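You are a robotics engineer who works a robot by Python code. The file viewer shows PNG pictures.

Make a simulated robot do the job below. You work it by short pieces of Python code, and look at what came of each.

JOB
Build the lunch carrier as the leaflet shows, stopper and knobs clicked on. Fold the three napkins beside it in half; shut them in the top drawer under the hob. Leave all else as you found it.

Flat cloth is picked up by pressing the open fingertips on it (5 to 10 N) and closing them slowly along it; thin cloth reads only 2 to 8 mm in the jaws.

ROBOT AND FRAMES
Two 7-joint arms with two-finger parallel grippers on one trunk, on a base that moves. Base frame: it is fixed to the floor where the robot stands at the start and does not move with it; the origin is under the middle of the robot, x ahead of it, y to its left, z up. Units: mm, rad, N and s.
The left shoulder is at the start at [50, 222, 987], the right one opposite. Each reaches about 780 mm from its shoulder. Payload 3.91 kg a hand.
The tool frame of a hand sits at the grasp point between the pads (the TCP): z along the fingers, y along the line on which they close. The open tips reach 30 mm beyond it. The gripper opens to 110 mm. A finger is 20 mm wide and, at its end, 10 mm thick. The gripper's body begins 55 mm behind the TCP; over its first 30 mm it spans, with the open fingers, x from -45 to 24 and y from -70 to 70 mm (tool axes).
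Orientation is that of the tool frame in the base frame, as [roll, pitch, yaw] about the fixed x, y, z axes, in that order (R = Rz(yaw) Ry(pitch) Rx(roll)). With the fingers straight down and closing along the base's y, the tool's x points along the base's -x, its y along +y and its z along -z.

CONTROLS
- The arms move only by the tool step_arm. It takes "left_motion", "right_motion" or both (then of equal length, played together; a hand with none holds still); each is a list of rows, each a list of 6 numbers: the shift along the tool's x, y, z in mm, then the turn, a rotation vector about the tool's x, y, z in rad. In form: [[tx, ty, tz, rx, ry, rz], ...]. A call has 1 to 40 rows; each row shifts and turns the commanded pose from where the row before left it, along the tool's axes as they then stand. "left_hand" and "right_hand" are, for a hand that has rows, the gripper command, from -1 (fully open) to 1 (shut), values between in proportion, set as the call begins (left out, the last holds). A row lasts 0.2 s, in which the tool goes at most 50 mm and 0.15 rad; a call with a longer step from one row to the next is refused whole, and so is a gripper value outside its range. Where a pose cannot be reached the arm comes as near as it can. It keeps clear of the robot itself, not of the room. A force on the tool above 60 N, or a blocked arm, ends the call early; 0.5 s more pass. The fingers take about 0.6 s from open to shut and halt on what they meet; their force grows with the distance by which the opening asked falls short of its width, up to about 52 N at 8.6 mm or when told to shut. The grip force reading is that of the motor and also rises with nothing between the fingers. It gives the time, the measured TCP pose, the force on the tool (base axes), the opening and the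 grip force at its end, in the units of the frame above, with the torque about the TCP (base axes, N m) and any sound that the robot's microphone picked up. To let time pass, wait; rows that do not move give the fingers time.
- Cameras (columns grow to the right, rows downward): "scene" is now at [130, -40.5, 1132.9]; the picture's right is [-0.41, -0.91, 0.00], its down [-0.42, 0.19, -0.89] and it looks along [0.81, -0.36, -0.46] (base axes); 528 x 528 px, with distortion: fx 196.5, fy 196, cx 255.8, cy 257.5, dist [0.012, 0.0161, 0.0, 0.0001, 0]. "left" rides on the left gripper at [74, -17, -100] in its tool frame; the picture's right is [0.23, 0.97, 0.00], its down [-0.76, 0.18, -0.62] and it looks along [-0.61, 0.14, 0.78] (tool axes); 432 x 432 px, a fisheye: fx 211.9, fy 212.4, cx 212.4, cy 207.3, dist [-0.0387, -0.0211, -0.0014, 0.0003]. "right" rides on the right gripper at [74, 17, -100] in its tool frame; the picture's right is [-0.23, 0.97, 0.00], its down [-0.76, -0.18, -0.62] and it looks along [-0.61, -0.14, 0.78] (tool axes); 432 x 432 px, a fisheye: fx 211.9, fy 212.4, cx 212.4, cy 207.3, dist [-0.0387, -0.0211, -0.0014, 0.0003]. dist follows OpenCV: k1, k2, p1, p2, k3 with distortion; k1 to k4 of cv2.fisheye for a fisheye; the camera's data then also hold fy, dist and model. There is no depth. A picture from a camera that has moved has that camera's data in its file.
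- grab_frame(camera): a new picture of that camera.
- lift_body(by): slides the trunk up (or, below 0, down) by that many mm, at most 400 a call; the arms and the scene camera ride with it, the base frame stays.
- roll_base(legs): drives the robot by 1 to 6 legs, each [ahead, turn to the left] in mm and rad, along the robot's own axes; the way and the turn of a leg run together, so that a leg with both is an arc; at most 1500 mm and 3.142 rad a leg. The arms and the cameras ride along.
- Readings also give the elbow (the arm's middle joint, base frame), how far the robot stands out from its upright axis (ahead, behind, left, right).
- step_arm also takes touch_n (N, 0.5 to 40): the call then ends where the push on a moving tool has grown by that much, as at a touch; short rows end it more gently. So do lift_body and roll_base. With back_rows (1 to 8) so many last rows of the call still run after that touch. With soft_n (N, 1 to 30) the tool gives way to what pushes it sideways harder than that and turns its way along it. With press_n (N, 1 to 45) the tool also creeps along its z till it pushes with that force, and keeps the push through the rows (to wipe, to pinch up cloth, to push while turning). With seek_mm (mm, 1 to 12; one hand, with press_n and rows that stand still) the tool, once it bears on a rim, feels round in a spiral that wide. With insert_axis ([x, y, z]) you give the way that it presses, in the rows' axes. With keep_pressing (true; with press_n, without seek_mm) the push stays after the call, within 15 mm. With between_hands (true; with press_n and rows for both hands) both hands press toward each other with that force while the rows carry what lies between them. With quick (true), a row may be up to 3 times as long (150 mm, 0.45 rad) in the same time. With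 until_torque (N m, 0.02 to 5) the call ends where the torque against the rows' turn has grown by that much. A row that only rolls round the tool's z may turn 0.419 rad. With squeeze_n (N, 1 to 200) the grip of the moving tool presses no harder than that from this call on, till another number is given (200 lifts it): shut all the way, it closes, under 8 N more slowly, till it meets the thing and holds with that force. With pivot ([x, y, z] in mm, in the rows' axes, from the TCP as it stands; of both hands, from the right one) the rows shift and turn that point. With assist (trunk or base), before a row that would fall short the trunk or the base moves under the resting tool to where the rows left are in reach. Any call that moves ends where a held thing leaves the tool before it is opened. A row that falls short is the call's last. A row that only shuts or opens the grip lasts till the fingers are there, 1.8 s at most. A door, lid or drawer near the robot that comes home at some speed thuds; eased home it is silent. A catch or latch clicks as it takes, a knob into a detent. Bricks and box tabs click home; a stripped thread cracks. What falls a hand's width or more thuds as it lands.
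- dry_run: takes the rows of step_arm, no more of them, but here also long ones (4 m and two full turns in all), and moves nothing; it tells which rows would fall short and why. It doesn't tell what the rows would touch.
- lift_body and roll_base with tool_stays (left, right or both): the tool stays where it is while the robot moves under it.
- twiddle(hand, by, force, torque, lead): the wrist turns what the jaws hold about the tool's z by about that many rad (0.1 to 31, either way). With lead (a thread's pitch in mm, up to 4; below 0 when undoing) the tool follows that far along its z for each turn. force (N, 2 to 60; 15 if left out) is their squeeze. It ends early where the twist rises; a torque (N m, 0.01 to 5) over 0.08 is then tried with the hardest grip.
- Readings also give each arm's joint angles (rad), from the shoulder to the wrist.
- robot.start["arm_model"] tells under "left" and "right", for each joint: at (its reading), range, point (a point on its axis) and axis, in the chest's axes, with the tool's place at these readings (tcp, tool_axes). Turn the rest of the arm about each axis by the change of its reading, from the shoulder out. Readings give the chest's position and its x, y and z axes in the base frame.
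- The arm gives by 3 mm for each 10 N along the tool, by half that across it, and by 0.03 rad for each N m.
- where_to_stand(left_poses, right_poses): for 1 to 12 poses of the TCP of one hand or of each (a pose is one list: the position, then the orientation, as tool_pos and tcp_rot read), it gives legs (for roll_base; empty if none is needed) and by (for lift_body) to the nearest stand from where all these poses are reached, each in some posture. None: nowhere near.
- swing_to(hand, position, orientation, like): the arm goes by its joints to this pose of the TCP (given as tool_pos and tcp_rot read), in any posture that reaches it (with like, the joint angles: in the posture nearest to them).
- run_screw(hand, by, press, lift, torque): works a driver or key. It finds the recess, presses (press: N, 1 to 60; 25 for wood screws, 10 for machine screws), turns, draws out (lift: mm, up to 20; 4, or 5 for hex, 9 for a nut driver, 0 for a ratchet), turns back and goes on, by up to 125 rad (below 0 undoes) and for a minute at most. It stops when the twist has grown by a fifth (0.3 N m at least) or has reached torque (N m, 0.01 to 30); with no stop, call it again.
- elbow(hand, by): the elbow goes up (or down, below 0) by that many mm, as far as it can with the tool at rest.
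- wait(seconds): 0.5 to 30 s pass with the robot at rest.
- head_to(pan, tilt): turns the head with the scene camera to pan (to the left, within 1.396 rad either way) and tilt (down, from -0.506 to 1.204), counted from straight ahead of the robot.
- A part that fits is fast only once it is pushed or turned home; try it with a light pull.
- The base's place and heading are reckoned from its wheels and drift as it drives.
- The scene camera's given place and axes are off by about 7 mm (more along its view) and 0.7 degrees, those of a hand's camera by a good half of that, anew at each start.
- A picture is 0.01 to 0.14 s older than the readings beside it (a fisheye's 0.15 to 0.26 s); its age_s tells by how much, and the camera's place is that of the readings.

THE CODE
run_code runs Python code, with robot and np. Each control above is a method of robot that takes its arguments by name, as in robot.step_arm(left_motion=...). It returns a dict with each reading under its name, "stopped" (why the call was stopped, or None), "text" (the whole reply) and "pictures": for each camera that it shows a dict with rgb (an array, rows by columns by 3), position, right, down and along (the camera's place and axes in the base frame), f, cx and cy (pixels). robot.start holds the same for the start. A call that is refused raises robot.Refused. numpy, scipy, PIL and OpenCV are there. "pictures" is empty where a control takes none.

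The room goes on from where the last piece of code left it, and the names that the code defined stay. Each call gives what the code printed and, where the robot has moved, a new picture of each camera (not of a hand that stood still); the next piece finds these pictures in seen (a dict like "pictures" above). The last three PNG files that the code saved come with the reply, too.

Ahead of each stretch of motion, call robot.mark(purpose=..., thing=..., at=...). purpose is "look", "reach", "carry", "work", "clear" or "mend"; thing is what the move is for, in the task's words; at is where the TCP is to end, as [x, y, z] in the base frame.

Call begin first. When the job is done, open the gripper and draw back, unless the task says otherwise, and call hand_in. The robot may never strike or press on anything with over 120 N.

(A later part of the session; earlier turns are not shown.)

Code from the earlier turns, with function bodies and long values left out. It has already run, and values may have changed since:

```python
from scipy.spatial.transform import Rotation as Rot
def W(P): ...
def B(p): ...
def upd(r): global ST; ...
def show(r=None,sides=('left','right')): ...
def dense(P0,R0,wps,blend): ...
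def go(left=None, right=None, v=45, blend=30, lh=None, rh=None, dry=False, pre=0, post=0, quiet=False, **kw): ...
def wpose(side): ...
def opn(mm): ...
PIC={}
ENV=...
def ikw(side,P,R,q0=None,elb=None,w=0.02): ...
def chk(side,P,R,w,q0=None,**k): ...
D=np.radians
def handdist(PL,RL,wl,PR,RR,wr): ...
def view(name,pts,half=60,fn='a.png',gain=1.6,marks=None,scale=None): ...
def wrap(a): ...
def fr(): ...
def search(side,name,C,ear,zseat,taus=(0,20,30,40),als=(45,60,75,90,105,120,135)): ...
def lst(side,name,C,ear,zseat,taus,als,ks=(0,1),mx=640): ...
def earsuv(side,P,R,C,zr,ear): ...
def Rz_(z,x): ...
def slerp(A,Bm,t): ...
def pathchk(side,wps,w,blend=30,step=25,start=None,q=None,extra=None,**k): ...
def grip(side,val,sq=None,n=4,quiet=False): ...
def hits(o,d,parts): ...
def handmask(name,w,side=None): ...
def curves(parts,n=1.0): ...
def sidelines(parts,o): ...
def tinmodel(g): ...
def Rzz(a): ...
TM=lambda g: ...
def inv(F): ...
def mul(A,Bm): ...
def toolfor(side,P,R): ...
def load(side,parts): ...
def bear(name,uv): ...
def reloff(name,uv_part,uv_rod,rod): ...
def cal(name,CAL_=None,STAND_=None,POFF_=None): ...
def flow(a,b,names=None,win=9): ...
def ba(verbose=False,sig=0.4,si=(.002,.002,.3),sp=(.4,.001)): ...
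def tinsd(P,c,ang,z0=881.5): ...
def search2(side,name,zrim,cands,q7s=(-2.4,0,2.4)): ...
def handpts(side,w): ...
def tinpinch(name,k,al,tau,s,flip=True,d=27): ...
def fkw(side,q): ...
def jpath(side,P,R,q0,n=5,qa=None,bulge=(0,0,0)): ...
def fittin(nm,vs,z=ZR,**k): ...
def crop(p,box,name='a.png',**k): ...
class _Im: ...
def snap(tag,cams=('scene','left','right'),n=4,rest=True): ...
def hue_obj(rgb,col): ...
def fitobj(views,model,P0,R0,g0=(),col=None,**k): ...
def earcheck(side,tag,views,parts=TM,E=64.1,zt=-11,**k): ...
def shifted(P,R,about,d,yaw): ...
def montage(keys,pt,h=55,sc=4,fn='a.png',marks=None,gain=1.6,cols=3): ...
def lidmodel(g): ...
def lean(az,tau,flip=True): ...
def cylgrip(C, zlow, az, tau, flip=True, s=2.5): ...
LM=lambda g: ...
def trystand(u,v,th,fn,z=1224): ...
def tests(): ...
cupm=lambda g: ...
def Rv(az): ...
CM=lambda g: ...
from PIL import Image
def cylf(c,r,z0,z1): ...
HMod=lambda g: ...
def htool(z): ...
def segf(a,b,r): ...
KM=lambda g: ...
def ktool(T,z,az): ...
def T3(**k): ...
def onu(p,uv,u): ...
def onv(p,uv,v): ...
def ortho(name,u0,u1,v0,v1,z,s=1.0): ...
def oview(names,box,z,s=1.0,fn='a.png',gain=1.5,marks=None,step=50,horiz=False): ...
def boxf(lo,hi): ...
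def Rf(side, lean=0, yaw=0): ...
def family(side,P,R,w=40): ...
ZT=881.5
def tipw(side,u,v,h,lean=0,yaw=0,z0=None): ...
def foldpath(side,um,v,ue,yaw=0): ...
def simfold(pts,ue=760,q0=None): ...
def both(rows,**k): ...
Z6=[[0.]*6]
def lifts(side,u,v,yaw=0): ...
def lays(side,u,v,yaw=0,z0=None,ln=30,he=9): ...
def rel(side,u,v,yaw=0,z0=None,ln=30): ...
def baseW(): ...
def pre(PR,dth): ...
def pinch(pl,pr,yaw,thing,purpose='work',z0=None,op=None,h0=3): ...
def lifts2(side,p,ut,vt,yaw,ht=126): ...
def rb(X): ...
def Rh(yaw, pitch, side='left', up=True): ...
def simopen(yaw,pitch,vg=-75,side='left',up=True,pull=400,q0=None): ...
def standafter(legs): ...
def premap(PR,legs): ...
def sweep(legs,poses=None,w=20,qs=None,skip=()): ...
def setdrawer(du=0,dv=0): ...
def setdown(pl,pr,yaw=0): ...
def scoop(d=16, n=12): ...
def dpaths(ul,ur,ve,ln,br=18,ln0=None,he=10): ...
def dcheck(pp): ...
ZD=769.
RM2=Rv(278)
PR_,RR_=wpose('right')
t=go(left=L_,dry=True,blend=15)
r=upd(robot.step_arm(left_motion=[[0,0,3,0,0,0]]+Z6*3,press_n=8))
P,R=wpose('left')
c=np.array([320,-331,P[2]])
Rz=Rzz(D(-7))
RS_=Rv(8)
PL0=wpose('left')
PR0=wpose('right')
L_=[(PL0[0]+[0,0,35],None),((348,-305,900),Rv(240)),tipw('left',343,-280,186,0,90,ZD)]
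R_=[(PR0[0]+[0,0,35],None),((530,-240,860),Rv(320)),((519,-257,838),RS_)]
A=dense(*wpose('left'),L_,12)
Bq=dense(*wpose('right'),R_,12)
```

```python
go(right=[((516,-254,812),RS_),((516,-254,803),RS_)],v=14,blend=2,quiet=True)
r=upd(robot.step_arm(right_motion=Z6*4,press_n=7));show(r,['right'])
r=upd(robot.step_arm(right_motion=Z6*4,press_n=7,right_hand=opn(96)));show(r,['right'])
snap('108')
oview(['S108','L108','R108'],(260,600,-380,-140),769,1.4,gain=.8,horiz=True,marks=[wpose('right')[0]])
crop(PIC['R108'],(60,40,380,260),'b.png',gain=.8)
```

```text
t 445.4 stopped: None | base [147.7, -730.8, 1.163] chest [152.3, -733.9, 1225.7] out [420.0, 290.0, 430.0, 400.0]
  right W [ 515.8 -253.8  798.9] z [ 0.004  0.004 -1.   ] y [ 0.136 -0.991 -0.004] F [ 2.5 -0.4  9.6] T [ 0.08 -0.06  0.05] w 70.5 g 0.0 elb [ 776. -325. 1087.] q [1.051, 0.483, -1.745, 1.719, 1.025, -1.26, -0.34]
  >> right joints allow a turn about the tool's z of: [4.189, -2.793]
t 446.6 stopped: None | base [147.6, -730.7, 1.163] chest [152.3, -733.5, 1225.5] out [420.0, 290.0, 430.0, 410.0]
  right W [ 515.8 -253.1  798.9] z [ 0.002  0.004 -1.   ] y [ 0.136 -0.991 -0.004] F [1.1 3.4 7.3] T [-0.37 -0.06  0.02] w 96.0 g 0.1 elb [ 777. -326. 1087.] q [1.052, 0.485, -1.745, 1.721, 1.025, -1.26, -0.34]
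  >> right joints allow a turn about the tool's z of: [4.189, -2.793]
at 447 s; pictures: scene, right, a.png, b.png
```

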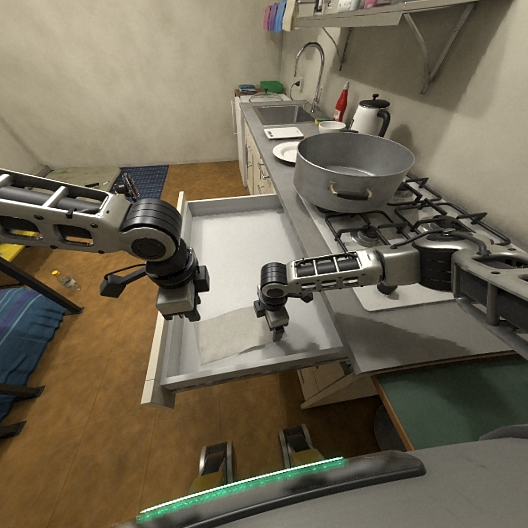

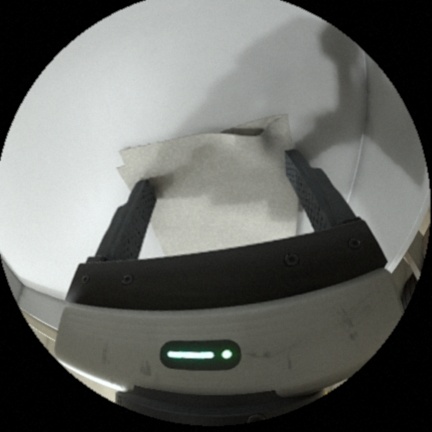

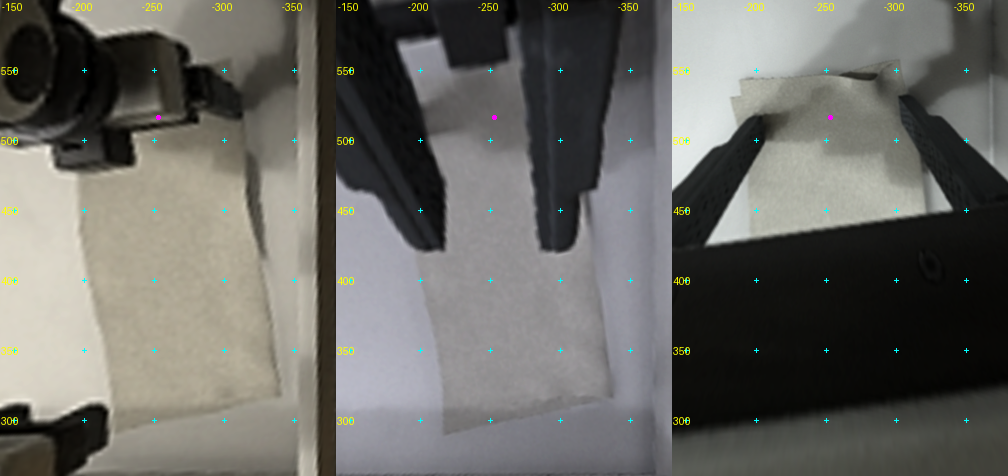

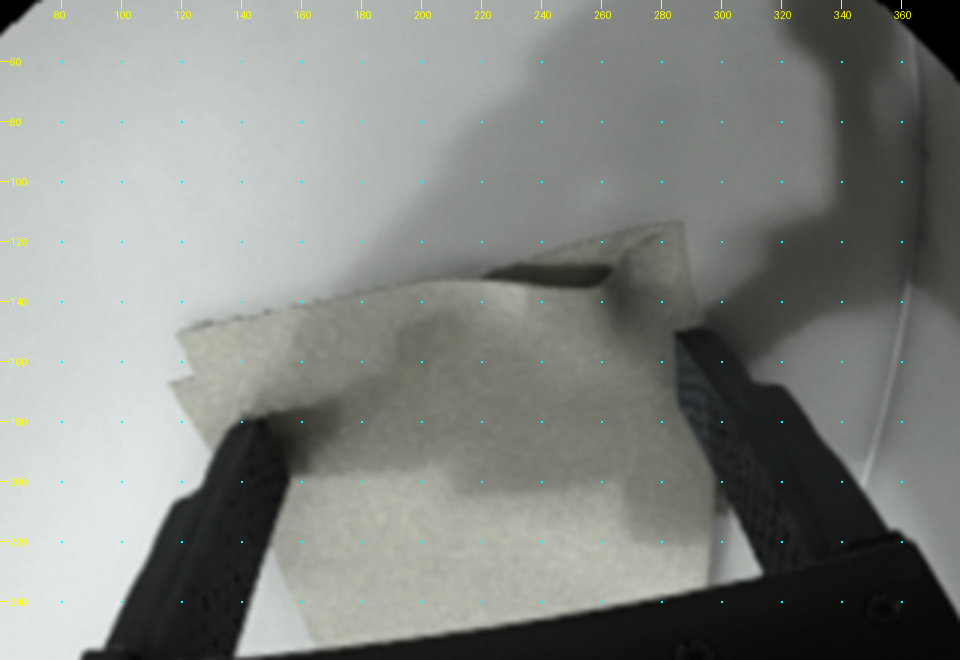

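```python
P,R=wpose('right')
robot.mark(purpose='clear',thing='white napkin',at=list(B([509,-280,985])))
go(right=[(P+[0,0,35],None)],v=16,quiet=True)
go(right=[tipw('right',509,-280,186,0,90,ZD)],v=45,rh=opn(42))
snap('109')
oview(['S109','L109','R109'],(260,600,-380,-140),769,1.4,gain=.8,horiz=True)
legs=[[0,-2.175]];sweep(legs,w=42)
```

```text
t 449.9 stopped: None | base [147.6, -730.7, 1.163] chest [152.5, -733.2, 1225.4] out [390.0, 290.0, 430.0, 420.0]
  right W [ 509.3 -280.5  985.2] z [-0.002  0.002 -1.   ] y [ 0.007 -1.    -0.002] F [1.  0.9 0.2] T [ 0.01  0.2  -0.09] w 56.3 g 0.0 elb [ 797. -305. 1164.] q [1.332, 0.562, -1.506, 2.128, 1.363, -1.62, -0.024]
  >> right joints allow a turn about the tool's z of: [3.142, -2.967]
end [ 428. -610.    0.] -0.6 corner 321.0 [((13.0, 3), ('right', 'fing', 'hob')), ((17.0, 6), ('left', 'fing', 'hob')), ((45.0, 2), ('right', 'fing', 'counter')), ((45.0, 5), ('left', 'fing', 'counter')), ((50.0, 4), ('right', 'elbow', 'leaflet')), ((63.0, 4), ('right', 'fore', 'leaflet'))]
at 450 s; pictures: scene, right, a.png
```

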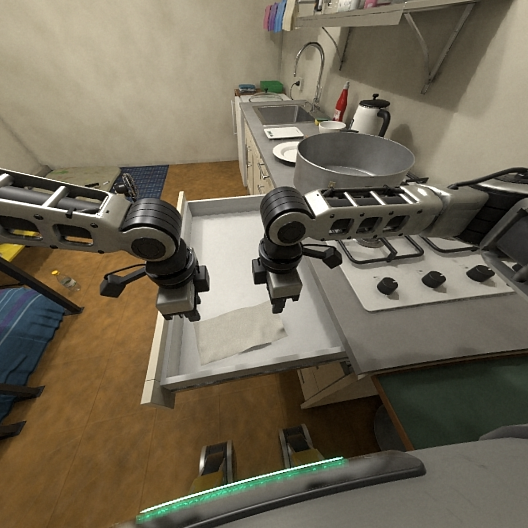

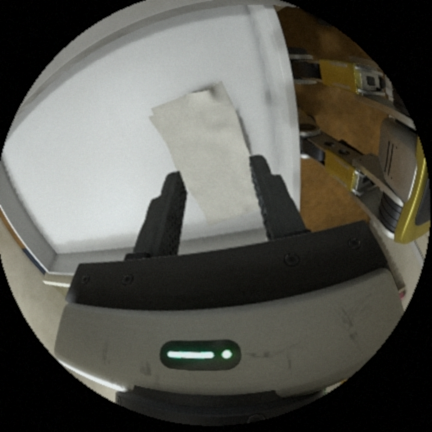

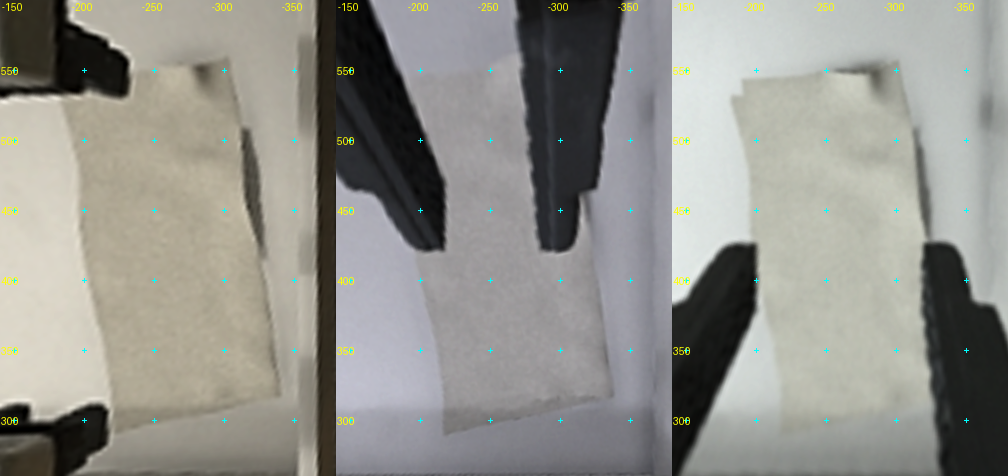

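```python
import inspect
print(list(ENV))
show()
print(baseW())
```

```text
['table', 'counter', 'back', 'side', 'shelf', 'leaflet', 'green', 'red', 'orange', 'blue', 'lid', 'cup', 'handle', 'rodL', 'rodR', 'plate', 'switch', 'carrier', 'cab', 'pot', 'hob', 'pothandle', 'panel', 'dfront', 'dside', 'dfloor', 'dhandle']
t 450.5 stopped: None | base [147.6, -730.7, 1.163] chest [152.6, -733.2, 1225.4] out [390.0, 290.0, 430.0, 420.0]
  left W [ 342.7 -280.4  985. ] z [ 0.002  0.002 -1.   ] y [-0.     1.     0.002] F [ 0.5  0.2 -1. ] T [ 0.08  0.02 -0.24] w 25.8 g 0.1 elb [  73. -302. 1278.] q [1.803, 0.541, -2.002, 2.152, 1.569, -1.203, -0.002]
  right W [ 509.4 -280.4  985.1] z [-0.003 -0.001 -1.   ] y [ 0.007 -1.     0.001] F [ 1.9  1.1 -1.1] T [-0.02  0.3  -0.12] w 42.3 g 0.1 elb [ 797. -305. 1164.] q [1.332, 0.562, -1.506, 2.126, 1.365, -1.62, -0.024]
(array([ 427.853, -610.451,    0.   ]), 1.575)
at 450 s; pictures: none, as the robot has not moved
```

```python
legs=[[0,-2.175]]
sweep(legs,w=42)
robot.mark(purpose='reach',thing='yellow napkin',at=list(B([771,-822,925])))
r=upd(robot.roll_base(legs=legs));show(r);print(baseW())
snap('110')
oview(['S110'],(660,960,-1400,-700),ZT+2,1.5,'a.png')
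```

```text
end [ 428. -610.    0.] -0.6 corner 321.0 [((13.0, 3), ('right', 'fing', 'hob')), ((17.0, 6), ('left', 'fing', 'hob')), ((45.0, 2), ('right', 'fing', 'counter')), ((45.0, 5), ('left', 'fing', 'counter')), ((50.0, 4), ('right', 'elbow', 'leaflet')), ((63.0, 4), ('right', 'fore', 'leaflet'))]
t 456.0 stopped: None | base [150.2, -732.7, -1.057] chest [152.6, -733.2, 1225.4] out [390.0, 290.0, 430.0, 420.0]
  left W [ 752.4 -736.2  984.8] z [ 0.    -0.003 -1.   ] y [ 0.801 -0.599  0.002] F [ 0.  -0.9  0.2] T [ 0.11 -0.07 -0.18] w 25.8 g 0.0 elb [ 897. -508. 1278.] q [1.803, 0.541, -2.002, 2.152, 1.569, -1.203, -0.003]
  right W [ 652.5 -869.9  985.1] z [ 0.003  0.001 -1.   ] y [-0.804  0.595 -0.002] F [ 1.  -1.6 -0.3] T [ 0.04  0.14 -0.12] w 42.3 g 0.2 elb [  459. -1085.  1164.] q [1.33, 0.564, -1.506, 2.126, 1.363, -1.618, -0.026]
(array([ 431.036, -611.242,    0.   ]), -0.645)
at 457 s; pictures: scene, right, left, a.png
```

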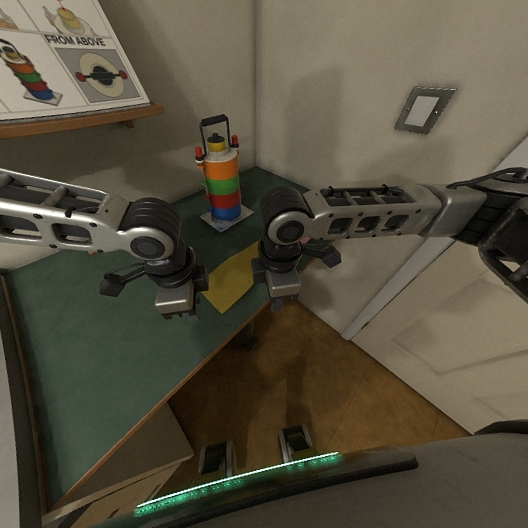

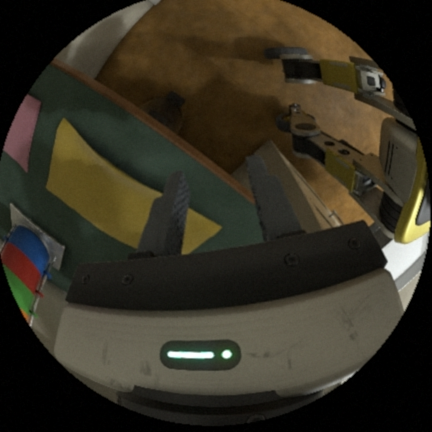

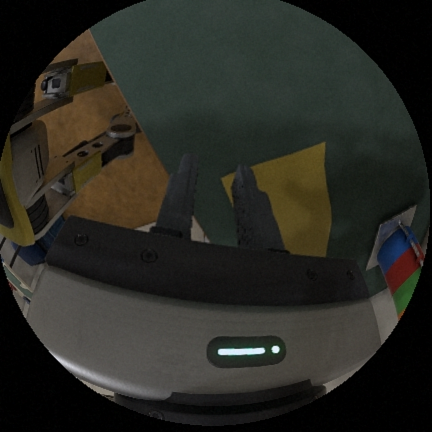

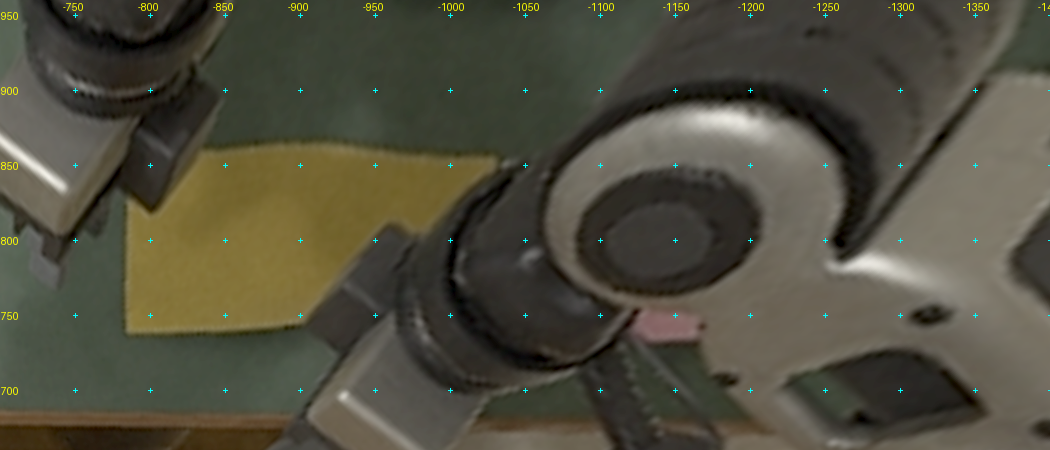

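```python
oview(['L110','R110'],(680,900,-1120,-740),ZT+2,2.5,'a.png',gain=1.8)
```

```text
at 457 s; pictures: a.png
```

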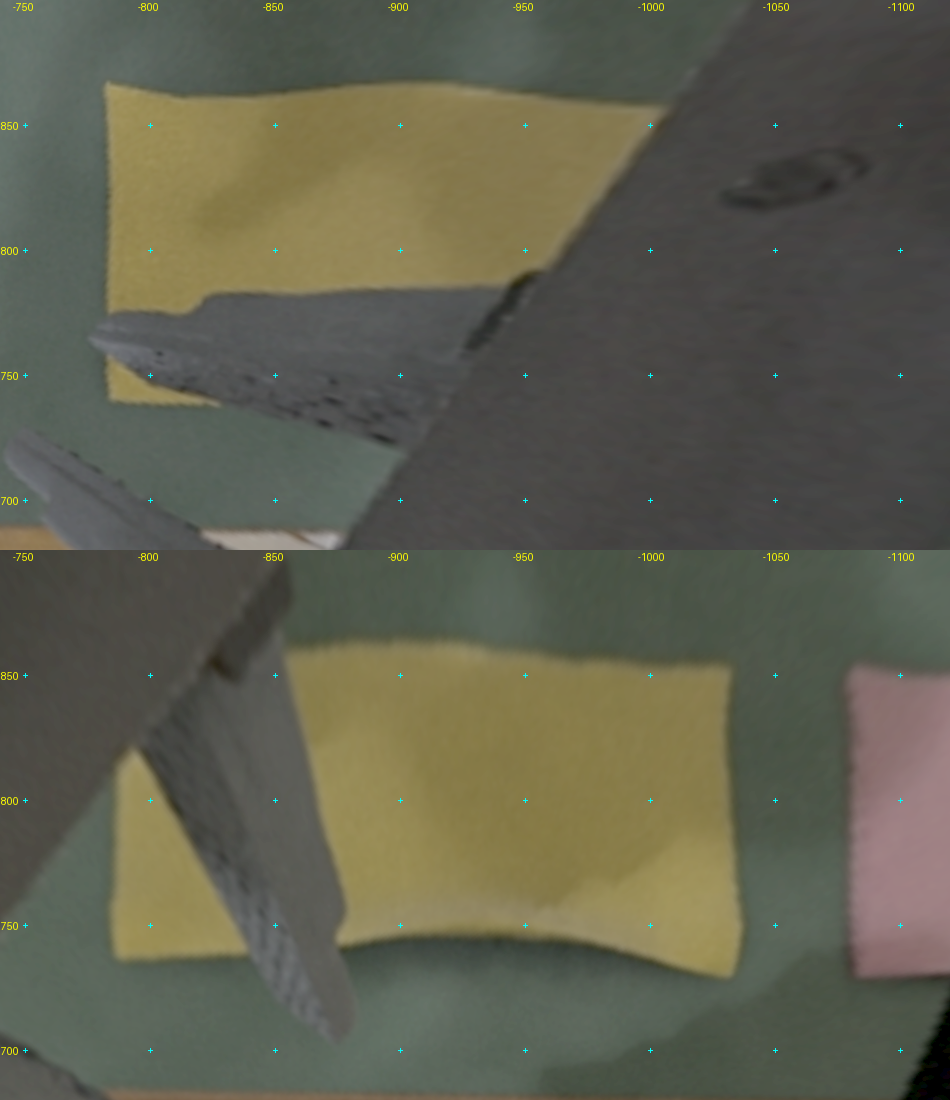

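```python
wl=[tipw('left',765,-826,40,0,0)];wr=[tipw('right',763,-993,40,0,0)]
pathchk('left',wl+[tipw('left',765,-826,3,0,0)],42);pathchk('right',wr+[tipw('right',763,-993,3,0,0)],42)
go(left=wl,right=wr,dry=True)
```

```text
left len 250 ikerr 0 qend [ 1.61  0.26 -2.02  1.71  1.55 -1.13  0.52] limit margin [1.16 0.66 0.54 0.36 1.26 0.8  2.48] elb [ 876. -590. 1229.] 
    [((2.5, 1.0), ('fing', 'table')), ((83.9, 1.0), ('elbow', 'leaflet')), ((85.6, 0.0), ('elbow', 'shelf')), ((87.5, 1.0), ('body', 'table')), ((108.2, 0.0), ('fore', 'shelf'))]
right len 248 ikerr 0 qend [ 1.3   0.45 -1.57  1.41  1.35 -1.42 -1.24] limit margin [1.61 0.85 1.   0.39 1.48 0.39 1.76] elb [  488. -1067.  1152.] 
    [((2.5, 1.0), ('fing', 'table')), ((87.5, 1.0), ('body', 'table')), ((119.1, 1.0), ('cam', 'table')), ((139.2, 1.0), ('wrist', 'leaflet')), ((153.1, 0.81), ('body', 'leaflet'))]
dry 6 every row is in reach
at 457 s; pictures: scene
```

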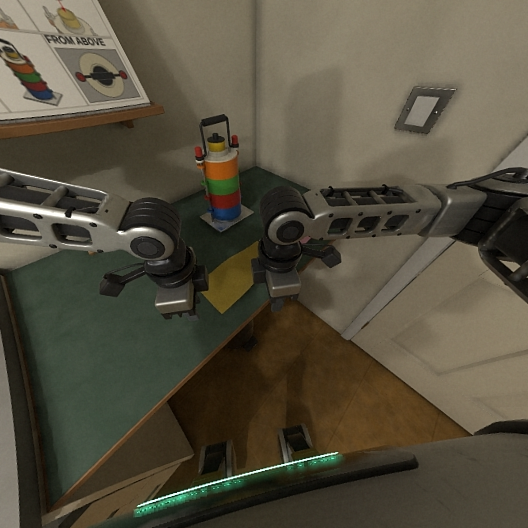

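```python
robot.mark(purpose='reach',thing='yellow napkin',at=list(B([765,-826,ZT+33])))
go(left=wl,right=wr,v=35,lh=opn(42),rh=opn(42))
snap('111')
oview(['L111','R111'],(680,900,-1120,-740),ZT+2,2.5,'a.png',gain=1.8)
```

```text
t 458.7 stopped: None | base [150.2, -732.7, -1.057] chest [152.6, -733.2, 1225.3] out [550.0, 290.0, 350.0, 400.0]
  left W [ 764.3 -826.5  951.3] z [ 0.002  0.003 -1.   ] y [ 1.    -0.002  0.002] F [-0.   1.3  1.6] T [-0.25 -0.05 -0.09] w 41.8 g 0.1 elb [ 877. -585. 1250.] q [1.682, 0.279, -1.979, 1.752, 1.614, -1.185, 0.511]
  right W [ 762.9 -993.5  951.6] z [ 0.    -0.002 -1.   ] y [-1.  0. -0.] F [ 1.1 -0.4 -1.6] T [-0.15  0.08 -0.07] w 42.3 g 0.0 elb [  486. -1072.  1166.] q [1.351, 0.466, -1.522, 1.452, 1.381, -1.497, -1.225]
  >> left joints allow a turn about the tool's z of: [3.491, -2.443]
  >> right joints allow a turn about the tool's z of: [4.538, -1.745]
at 459 s; pictures: scene, right, left, a.png
```

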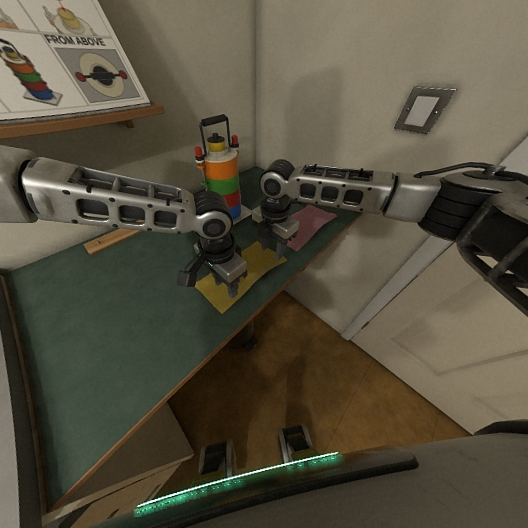

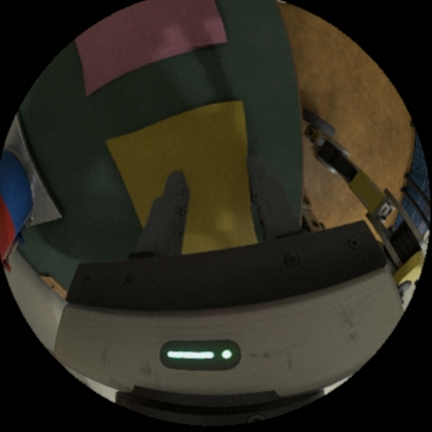

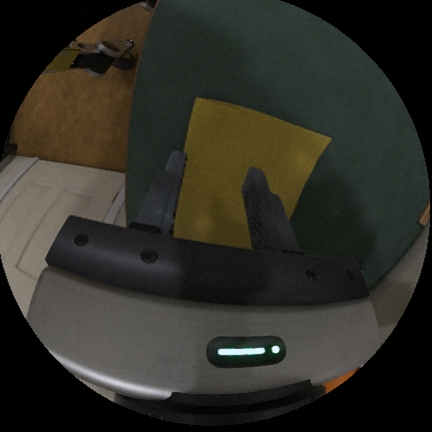

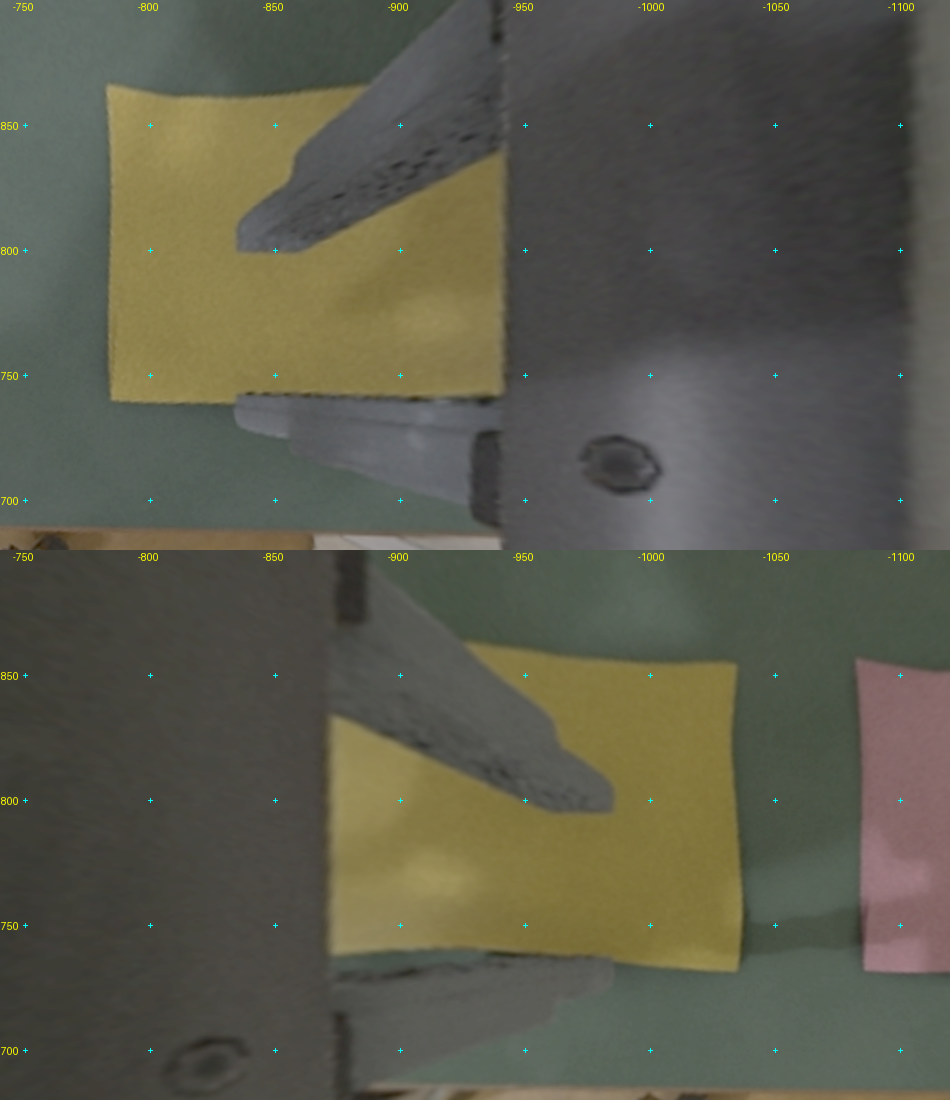

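```python
pinch((765.5,-826),(761.5,-994),-1.4,'yellow napkin',purpose='reach')
snap('112')
oview(['L112','R112'],(680,900,-1120,-740),ZT+2,2.5,'a.png',gain=1.8)
montage_=np.hstack([PIC['L112']['rgb'],PIC['R112']['rgb']])
Image.fromarray((255*(montage_/255.)**(1/1.7)).astype(np.uint8)).resize((1728,864),Image.LANCZOS).save('b.png')
```

```text
t 461.1 stopped: None | base [150.1, -732.7, -1.057] chest [152.0, -732.3, 1225.6] out [550.0, 290.0, 350.0, 400.0]
  left W [ 765.3 -825.2  911.4] z [ 0.    -0.005 -1.   ] y [ 1.    -0.019  0.   ] F [2.  1.9 8.2] T [-0.23  0.05 -0.1 ] w 41.8 g 0.3 elb [ 877. -589. 1225.] q [1.599, 0.265, -2.023, 1.709, 1.534, -1.122, 0.497]
  right W [ 761.3 -993.1  911.1] z [ 0.004 -0.002 -1.   ] y [-1.     0.024 -0.004] F [-1.8 -2.4  7.6] T [ 0.25 -0.05  0.1 ] w 42.0 g 0.1 elb [  487. -1067.  1150.] q [1.292, 0.45, -1.567, 1.405, 1.339, -1.414, -1.215]
  >> left joints allow a turn about the tool's z of: [3.491, -2.443]
  >> right joints allow a turn about the tool's z of: [5.061, -1.745]
t 465.3 stopped: None | base [150.2, -732.7, -1.057] chest [151.8, -732.1, 1225.4] out [550.0, 290.0, 340.0, 400.0]
  left W [ 763.7 -825.7  911.5] z [-0.006  0.    -1.   ] y [ 1.    -0.023 -0.006] F [-0.3  1.   6.2] T [-0.19  0.27 -0.07] w 2.0 g 18.3 elb [ 876. -589. 1224.] q [1.595, 0.262, -2.016, 1.703, 1.541, -1.129, 0.489]
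  right W [ 760.9 -992.9  911.1] z [ 0.002  0.004 -1.   ] y [-1.     0.022 -0.002] F [-2.3 -2.   8.8] T [0.27 0.27 0.05] w 2.0 g 29.1 elb [  486. -1068.  1149.] q [1.29, 0.45, -1.562, 1.403, 1.342, -1.417, -1.222]
  >> left joints allow a turn about the tool's z of: [3.491, -2.443]
  >> right joints allow a turn about the tool's z of: [5.061, -1.745]
at 466 s; pictures: scene, right, left, a.png, b.png
```

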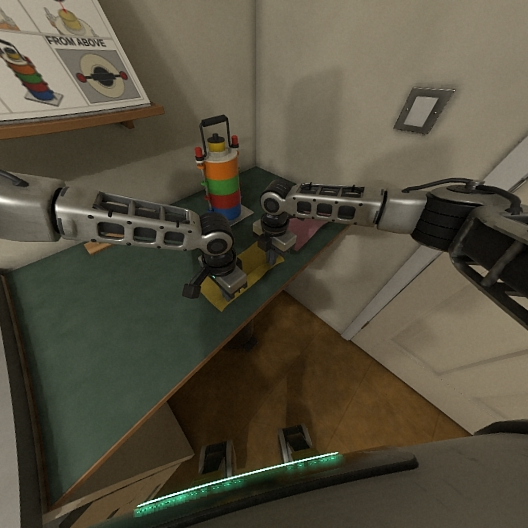

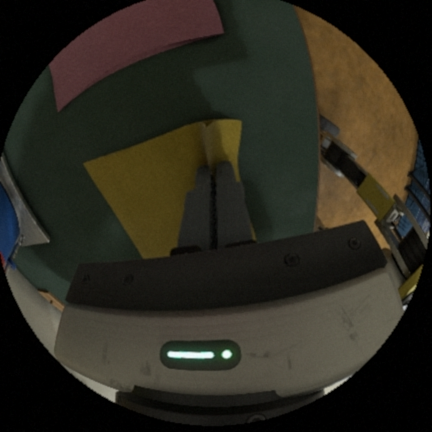

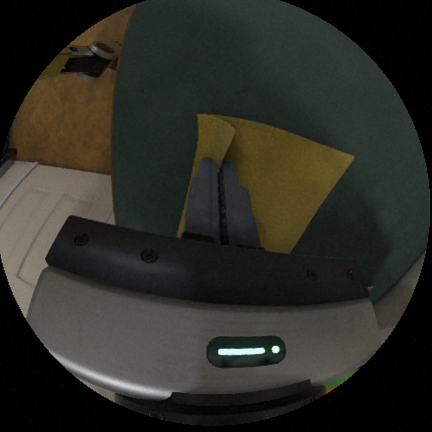

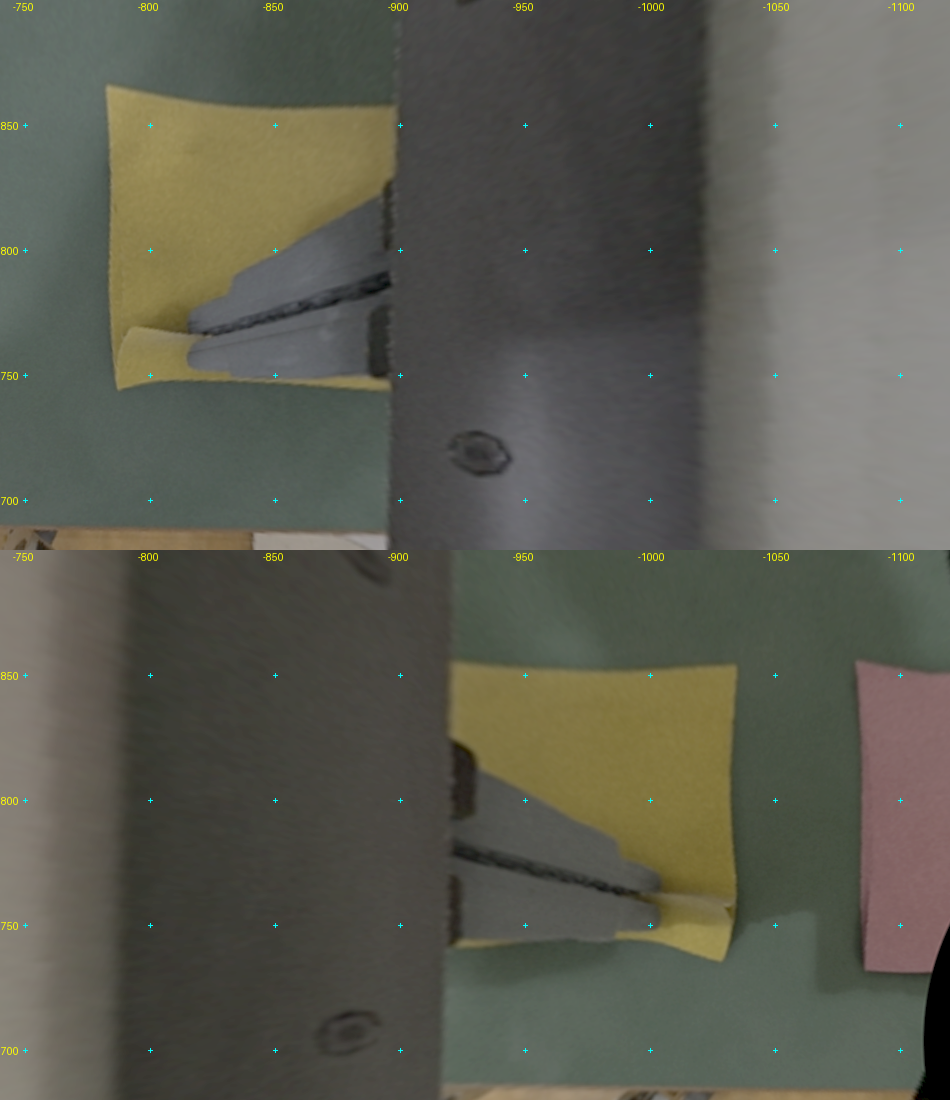

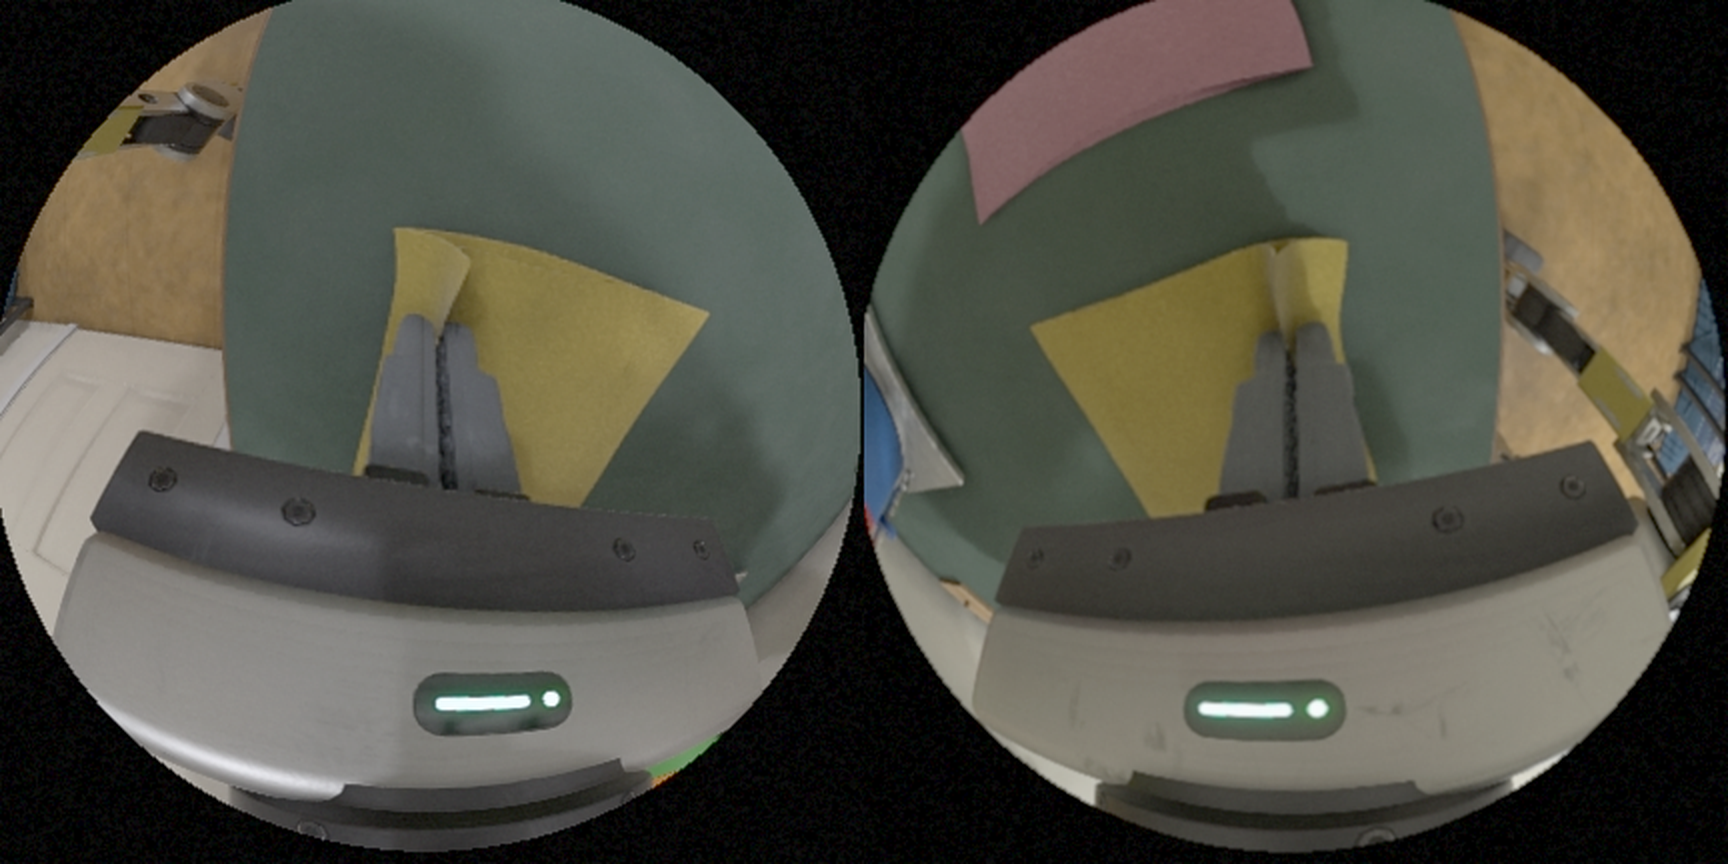

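```python
snap('112',n=10,rest=False)
def zoom(n,box,s=6,g=1.7,lo=None):
    a=PIC[n]['rgb'][box[1]:box[3],box[0]:box[2]].astype(float)
    a=np.clip((a-a.min())/(np.percentile(a,99.7)-a.min()),0,1)**(1/g*1.3)*255
    return np.array(Image.fromarray(a.astype(np.uint8)).resize(((box[2]-box[0])*s,(box[3]-box[1])*s),Image.BICUBIC))
Image.fromarray(np.vstack([zoom('L112',(180,100,370,260),6),zoom('R112',(70,105,260,265),6)])).save('a.png')
oview(['S112'],(680,900,-1120,-740),ZT+2,2.5,'b.png',gain=1.8)
```

```text
at 466 s; pictures: a.png, b.png
```

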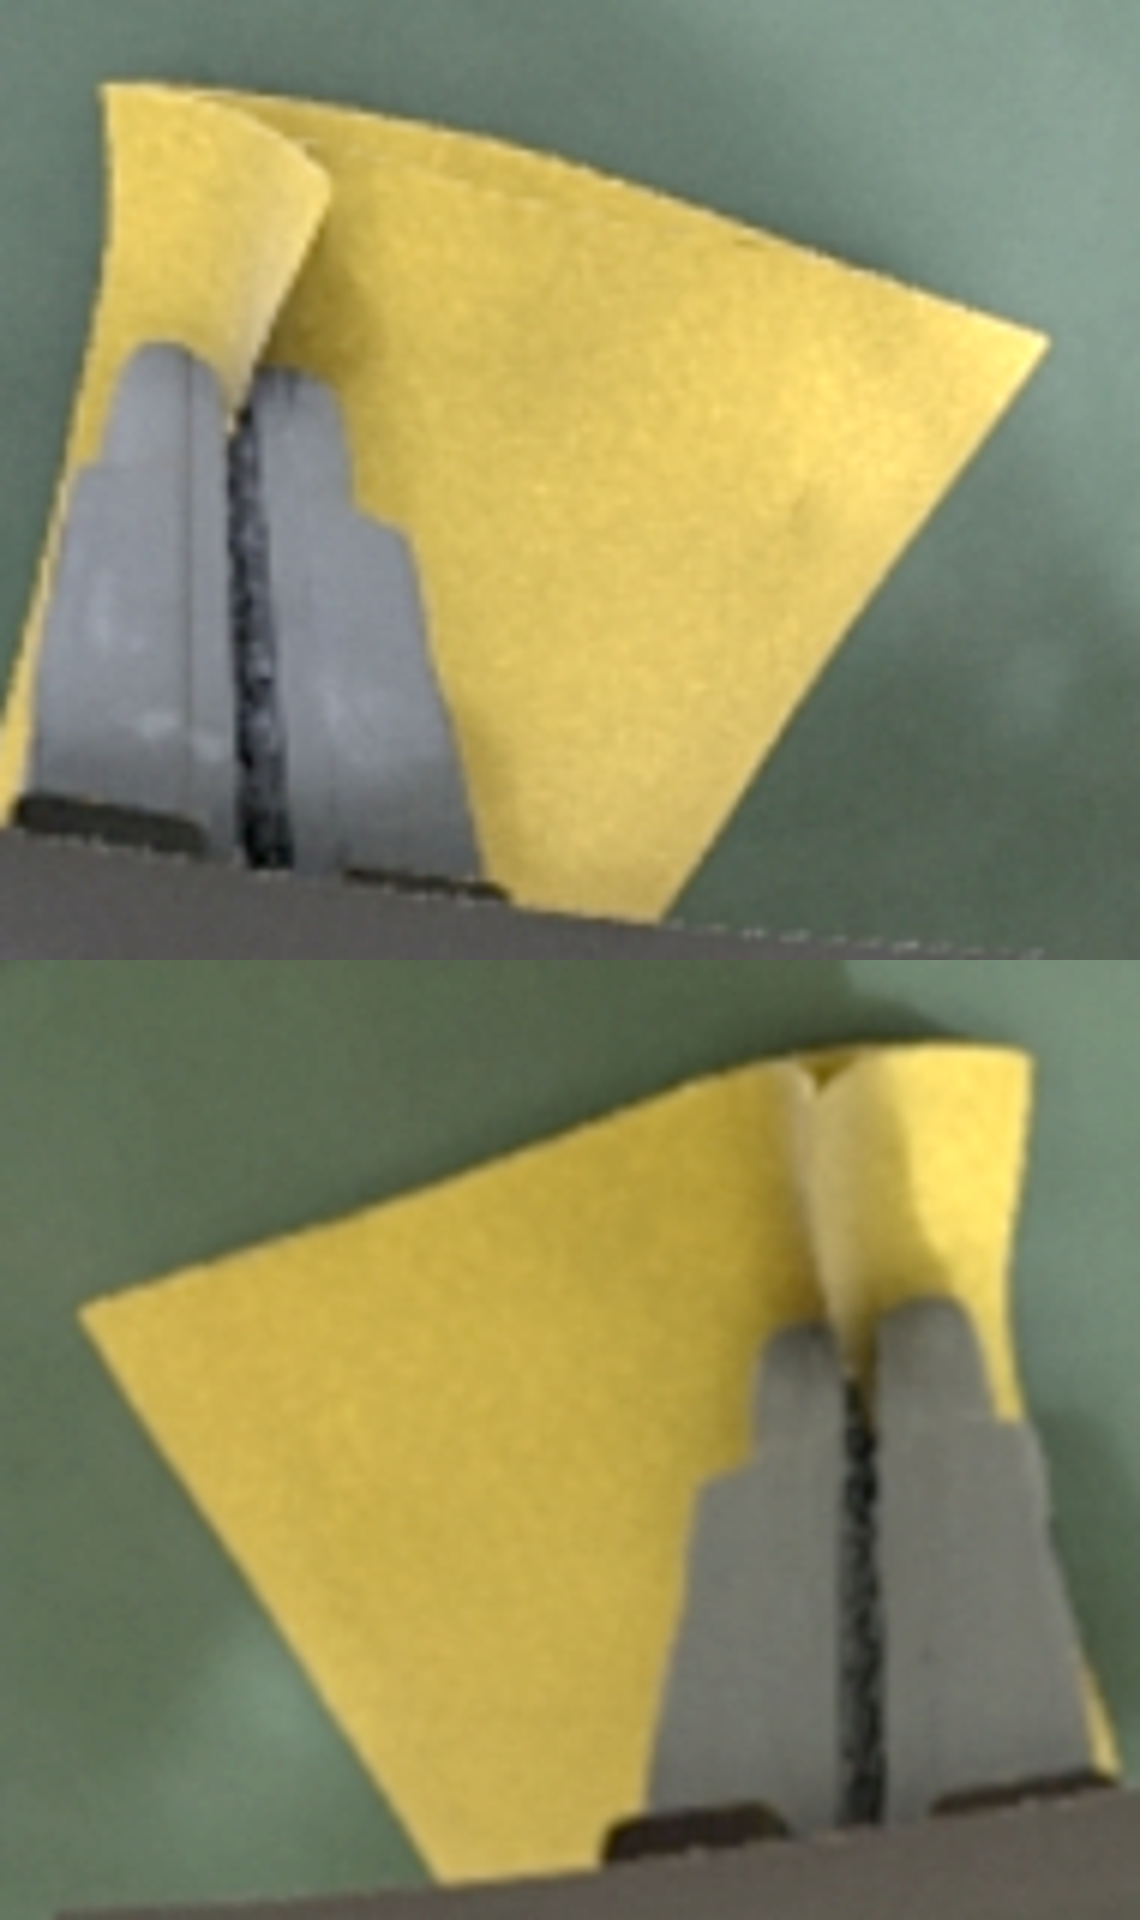

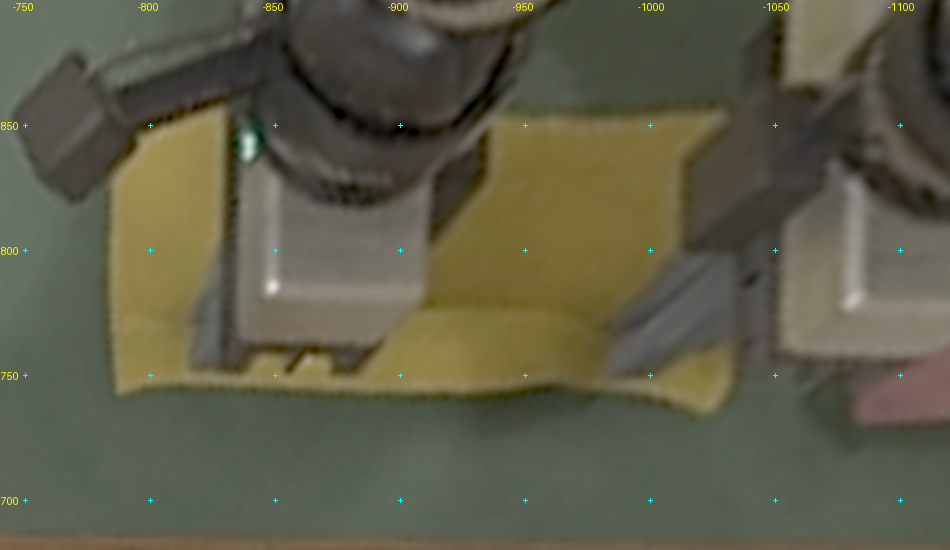

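```python
snap('112',n=30,rest=False,cams=('left','right'))
import cv2
def hp(n,box,s=6,sg=3,k=9):
    a=PIC[n]['rgb'][box[1]:box[3],box[0]:box[2]].astype(np.float32)[...,:2].mean(2)
    a=np.log(a+3);b=a-cv2.GaussianBlur(a,(0,0),sg)
    im=np.clip(128+b*k*255,0,255).astype(np.uint8)
    return cv2.resize(im,None,fx=s,fy=s,interpolation=cv2.INTER_CUBIC)
Image.fromarray(np.vstack([hp('L112',(180,100,370,260),6),hp('R112',(70,105,260,265),6)])).save('a.png')
```

```text
at 466 s; pictures: a.png
```

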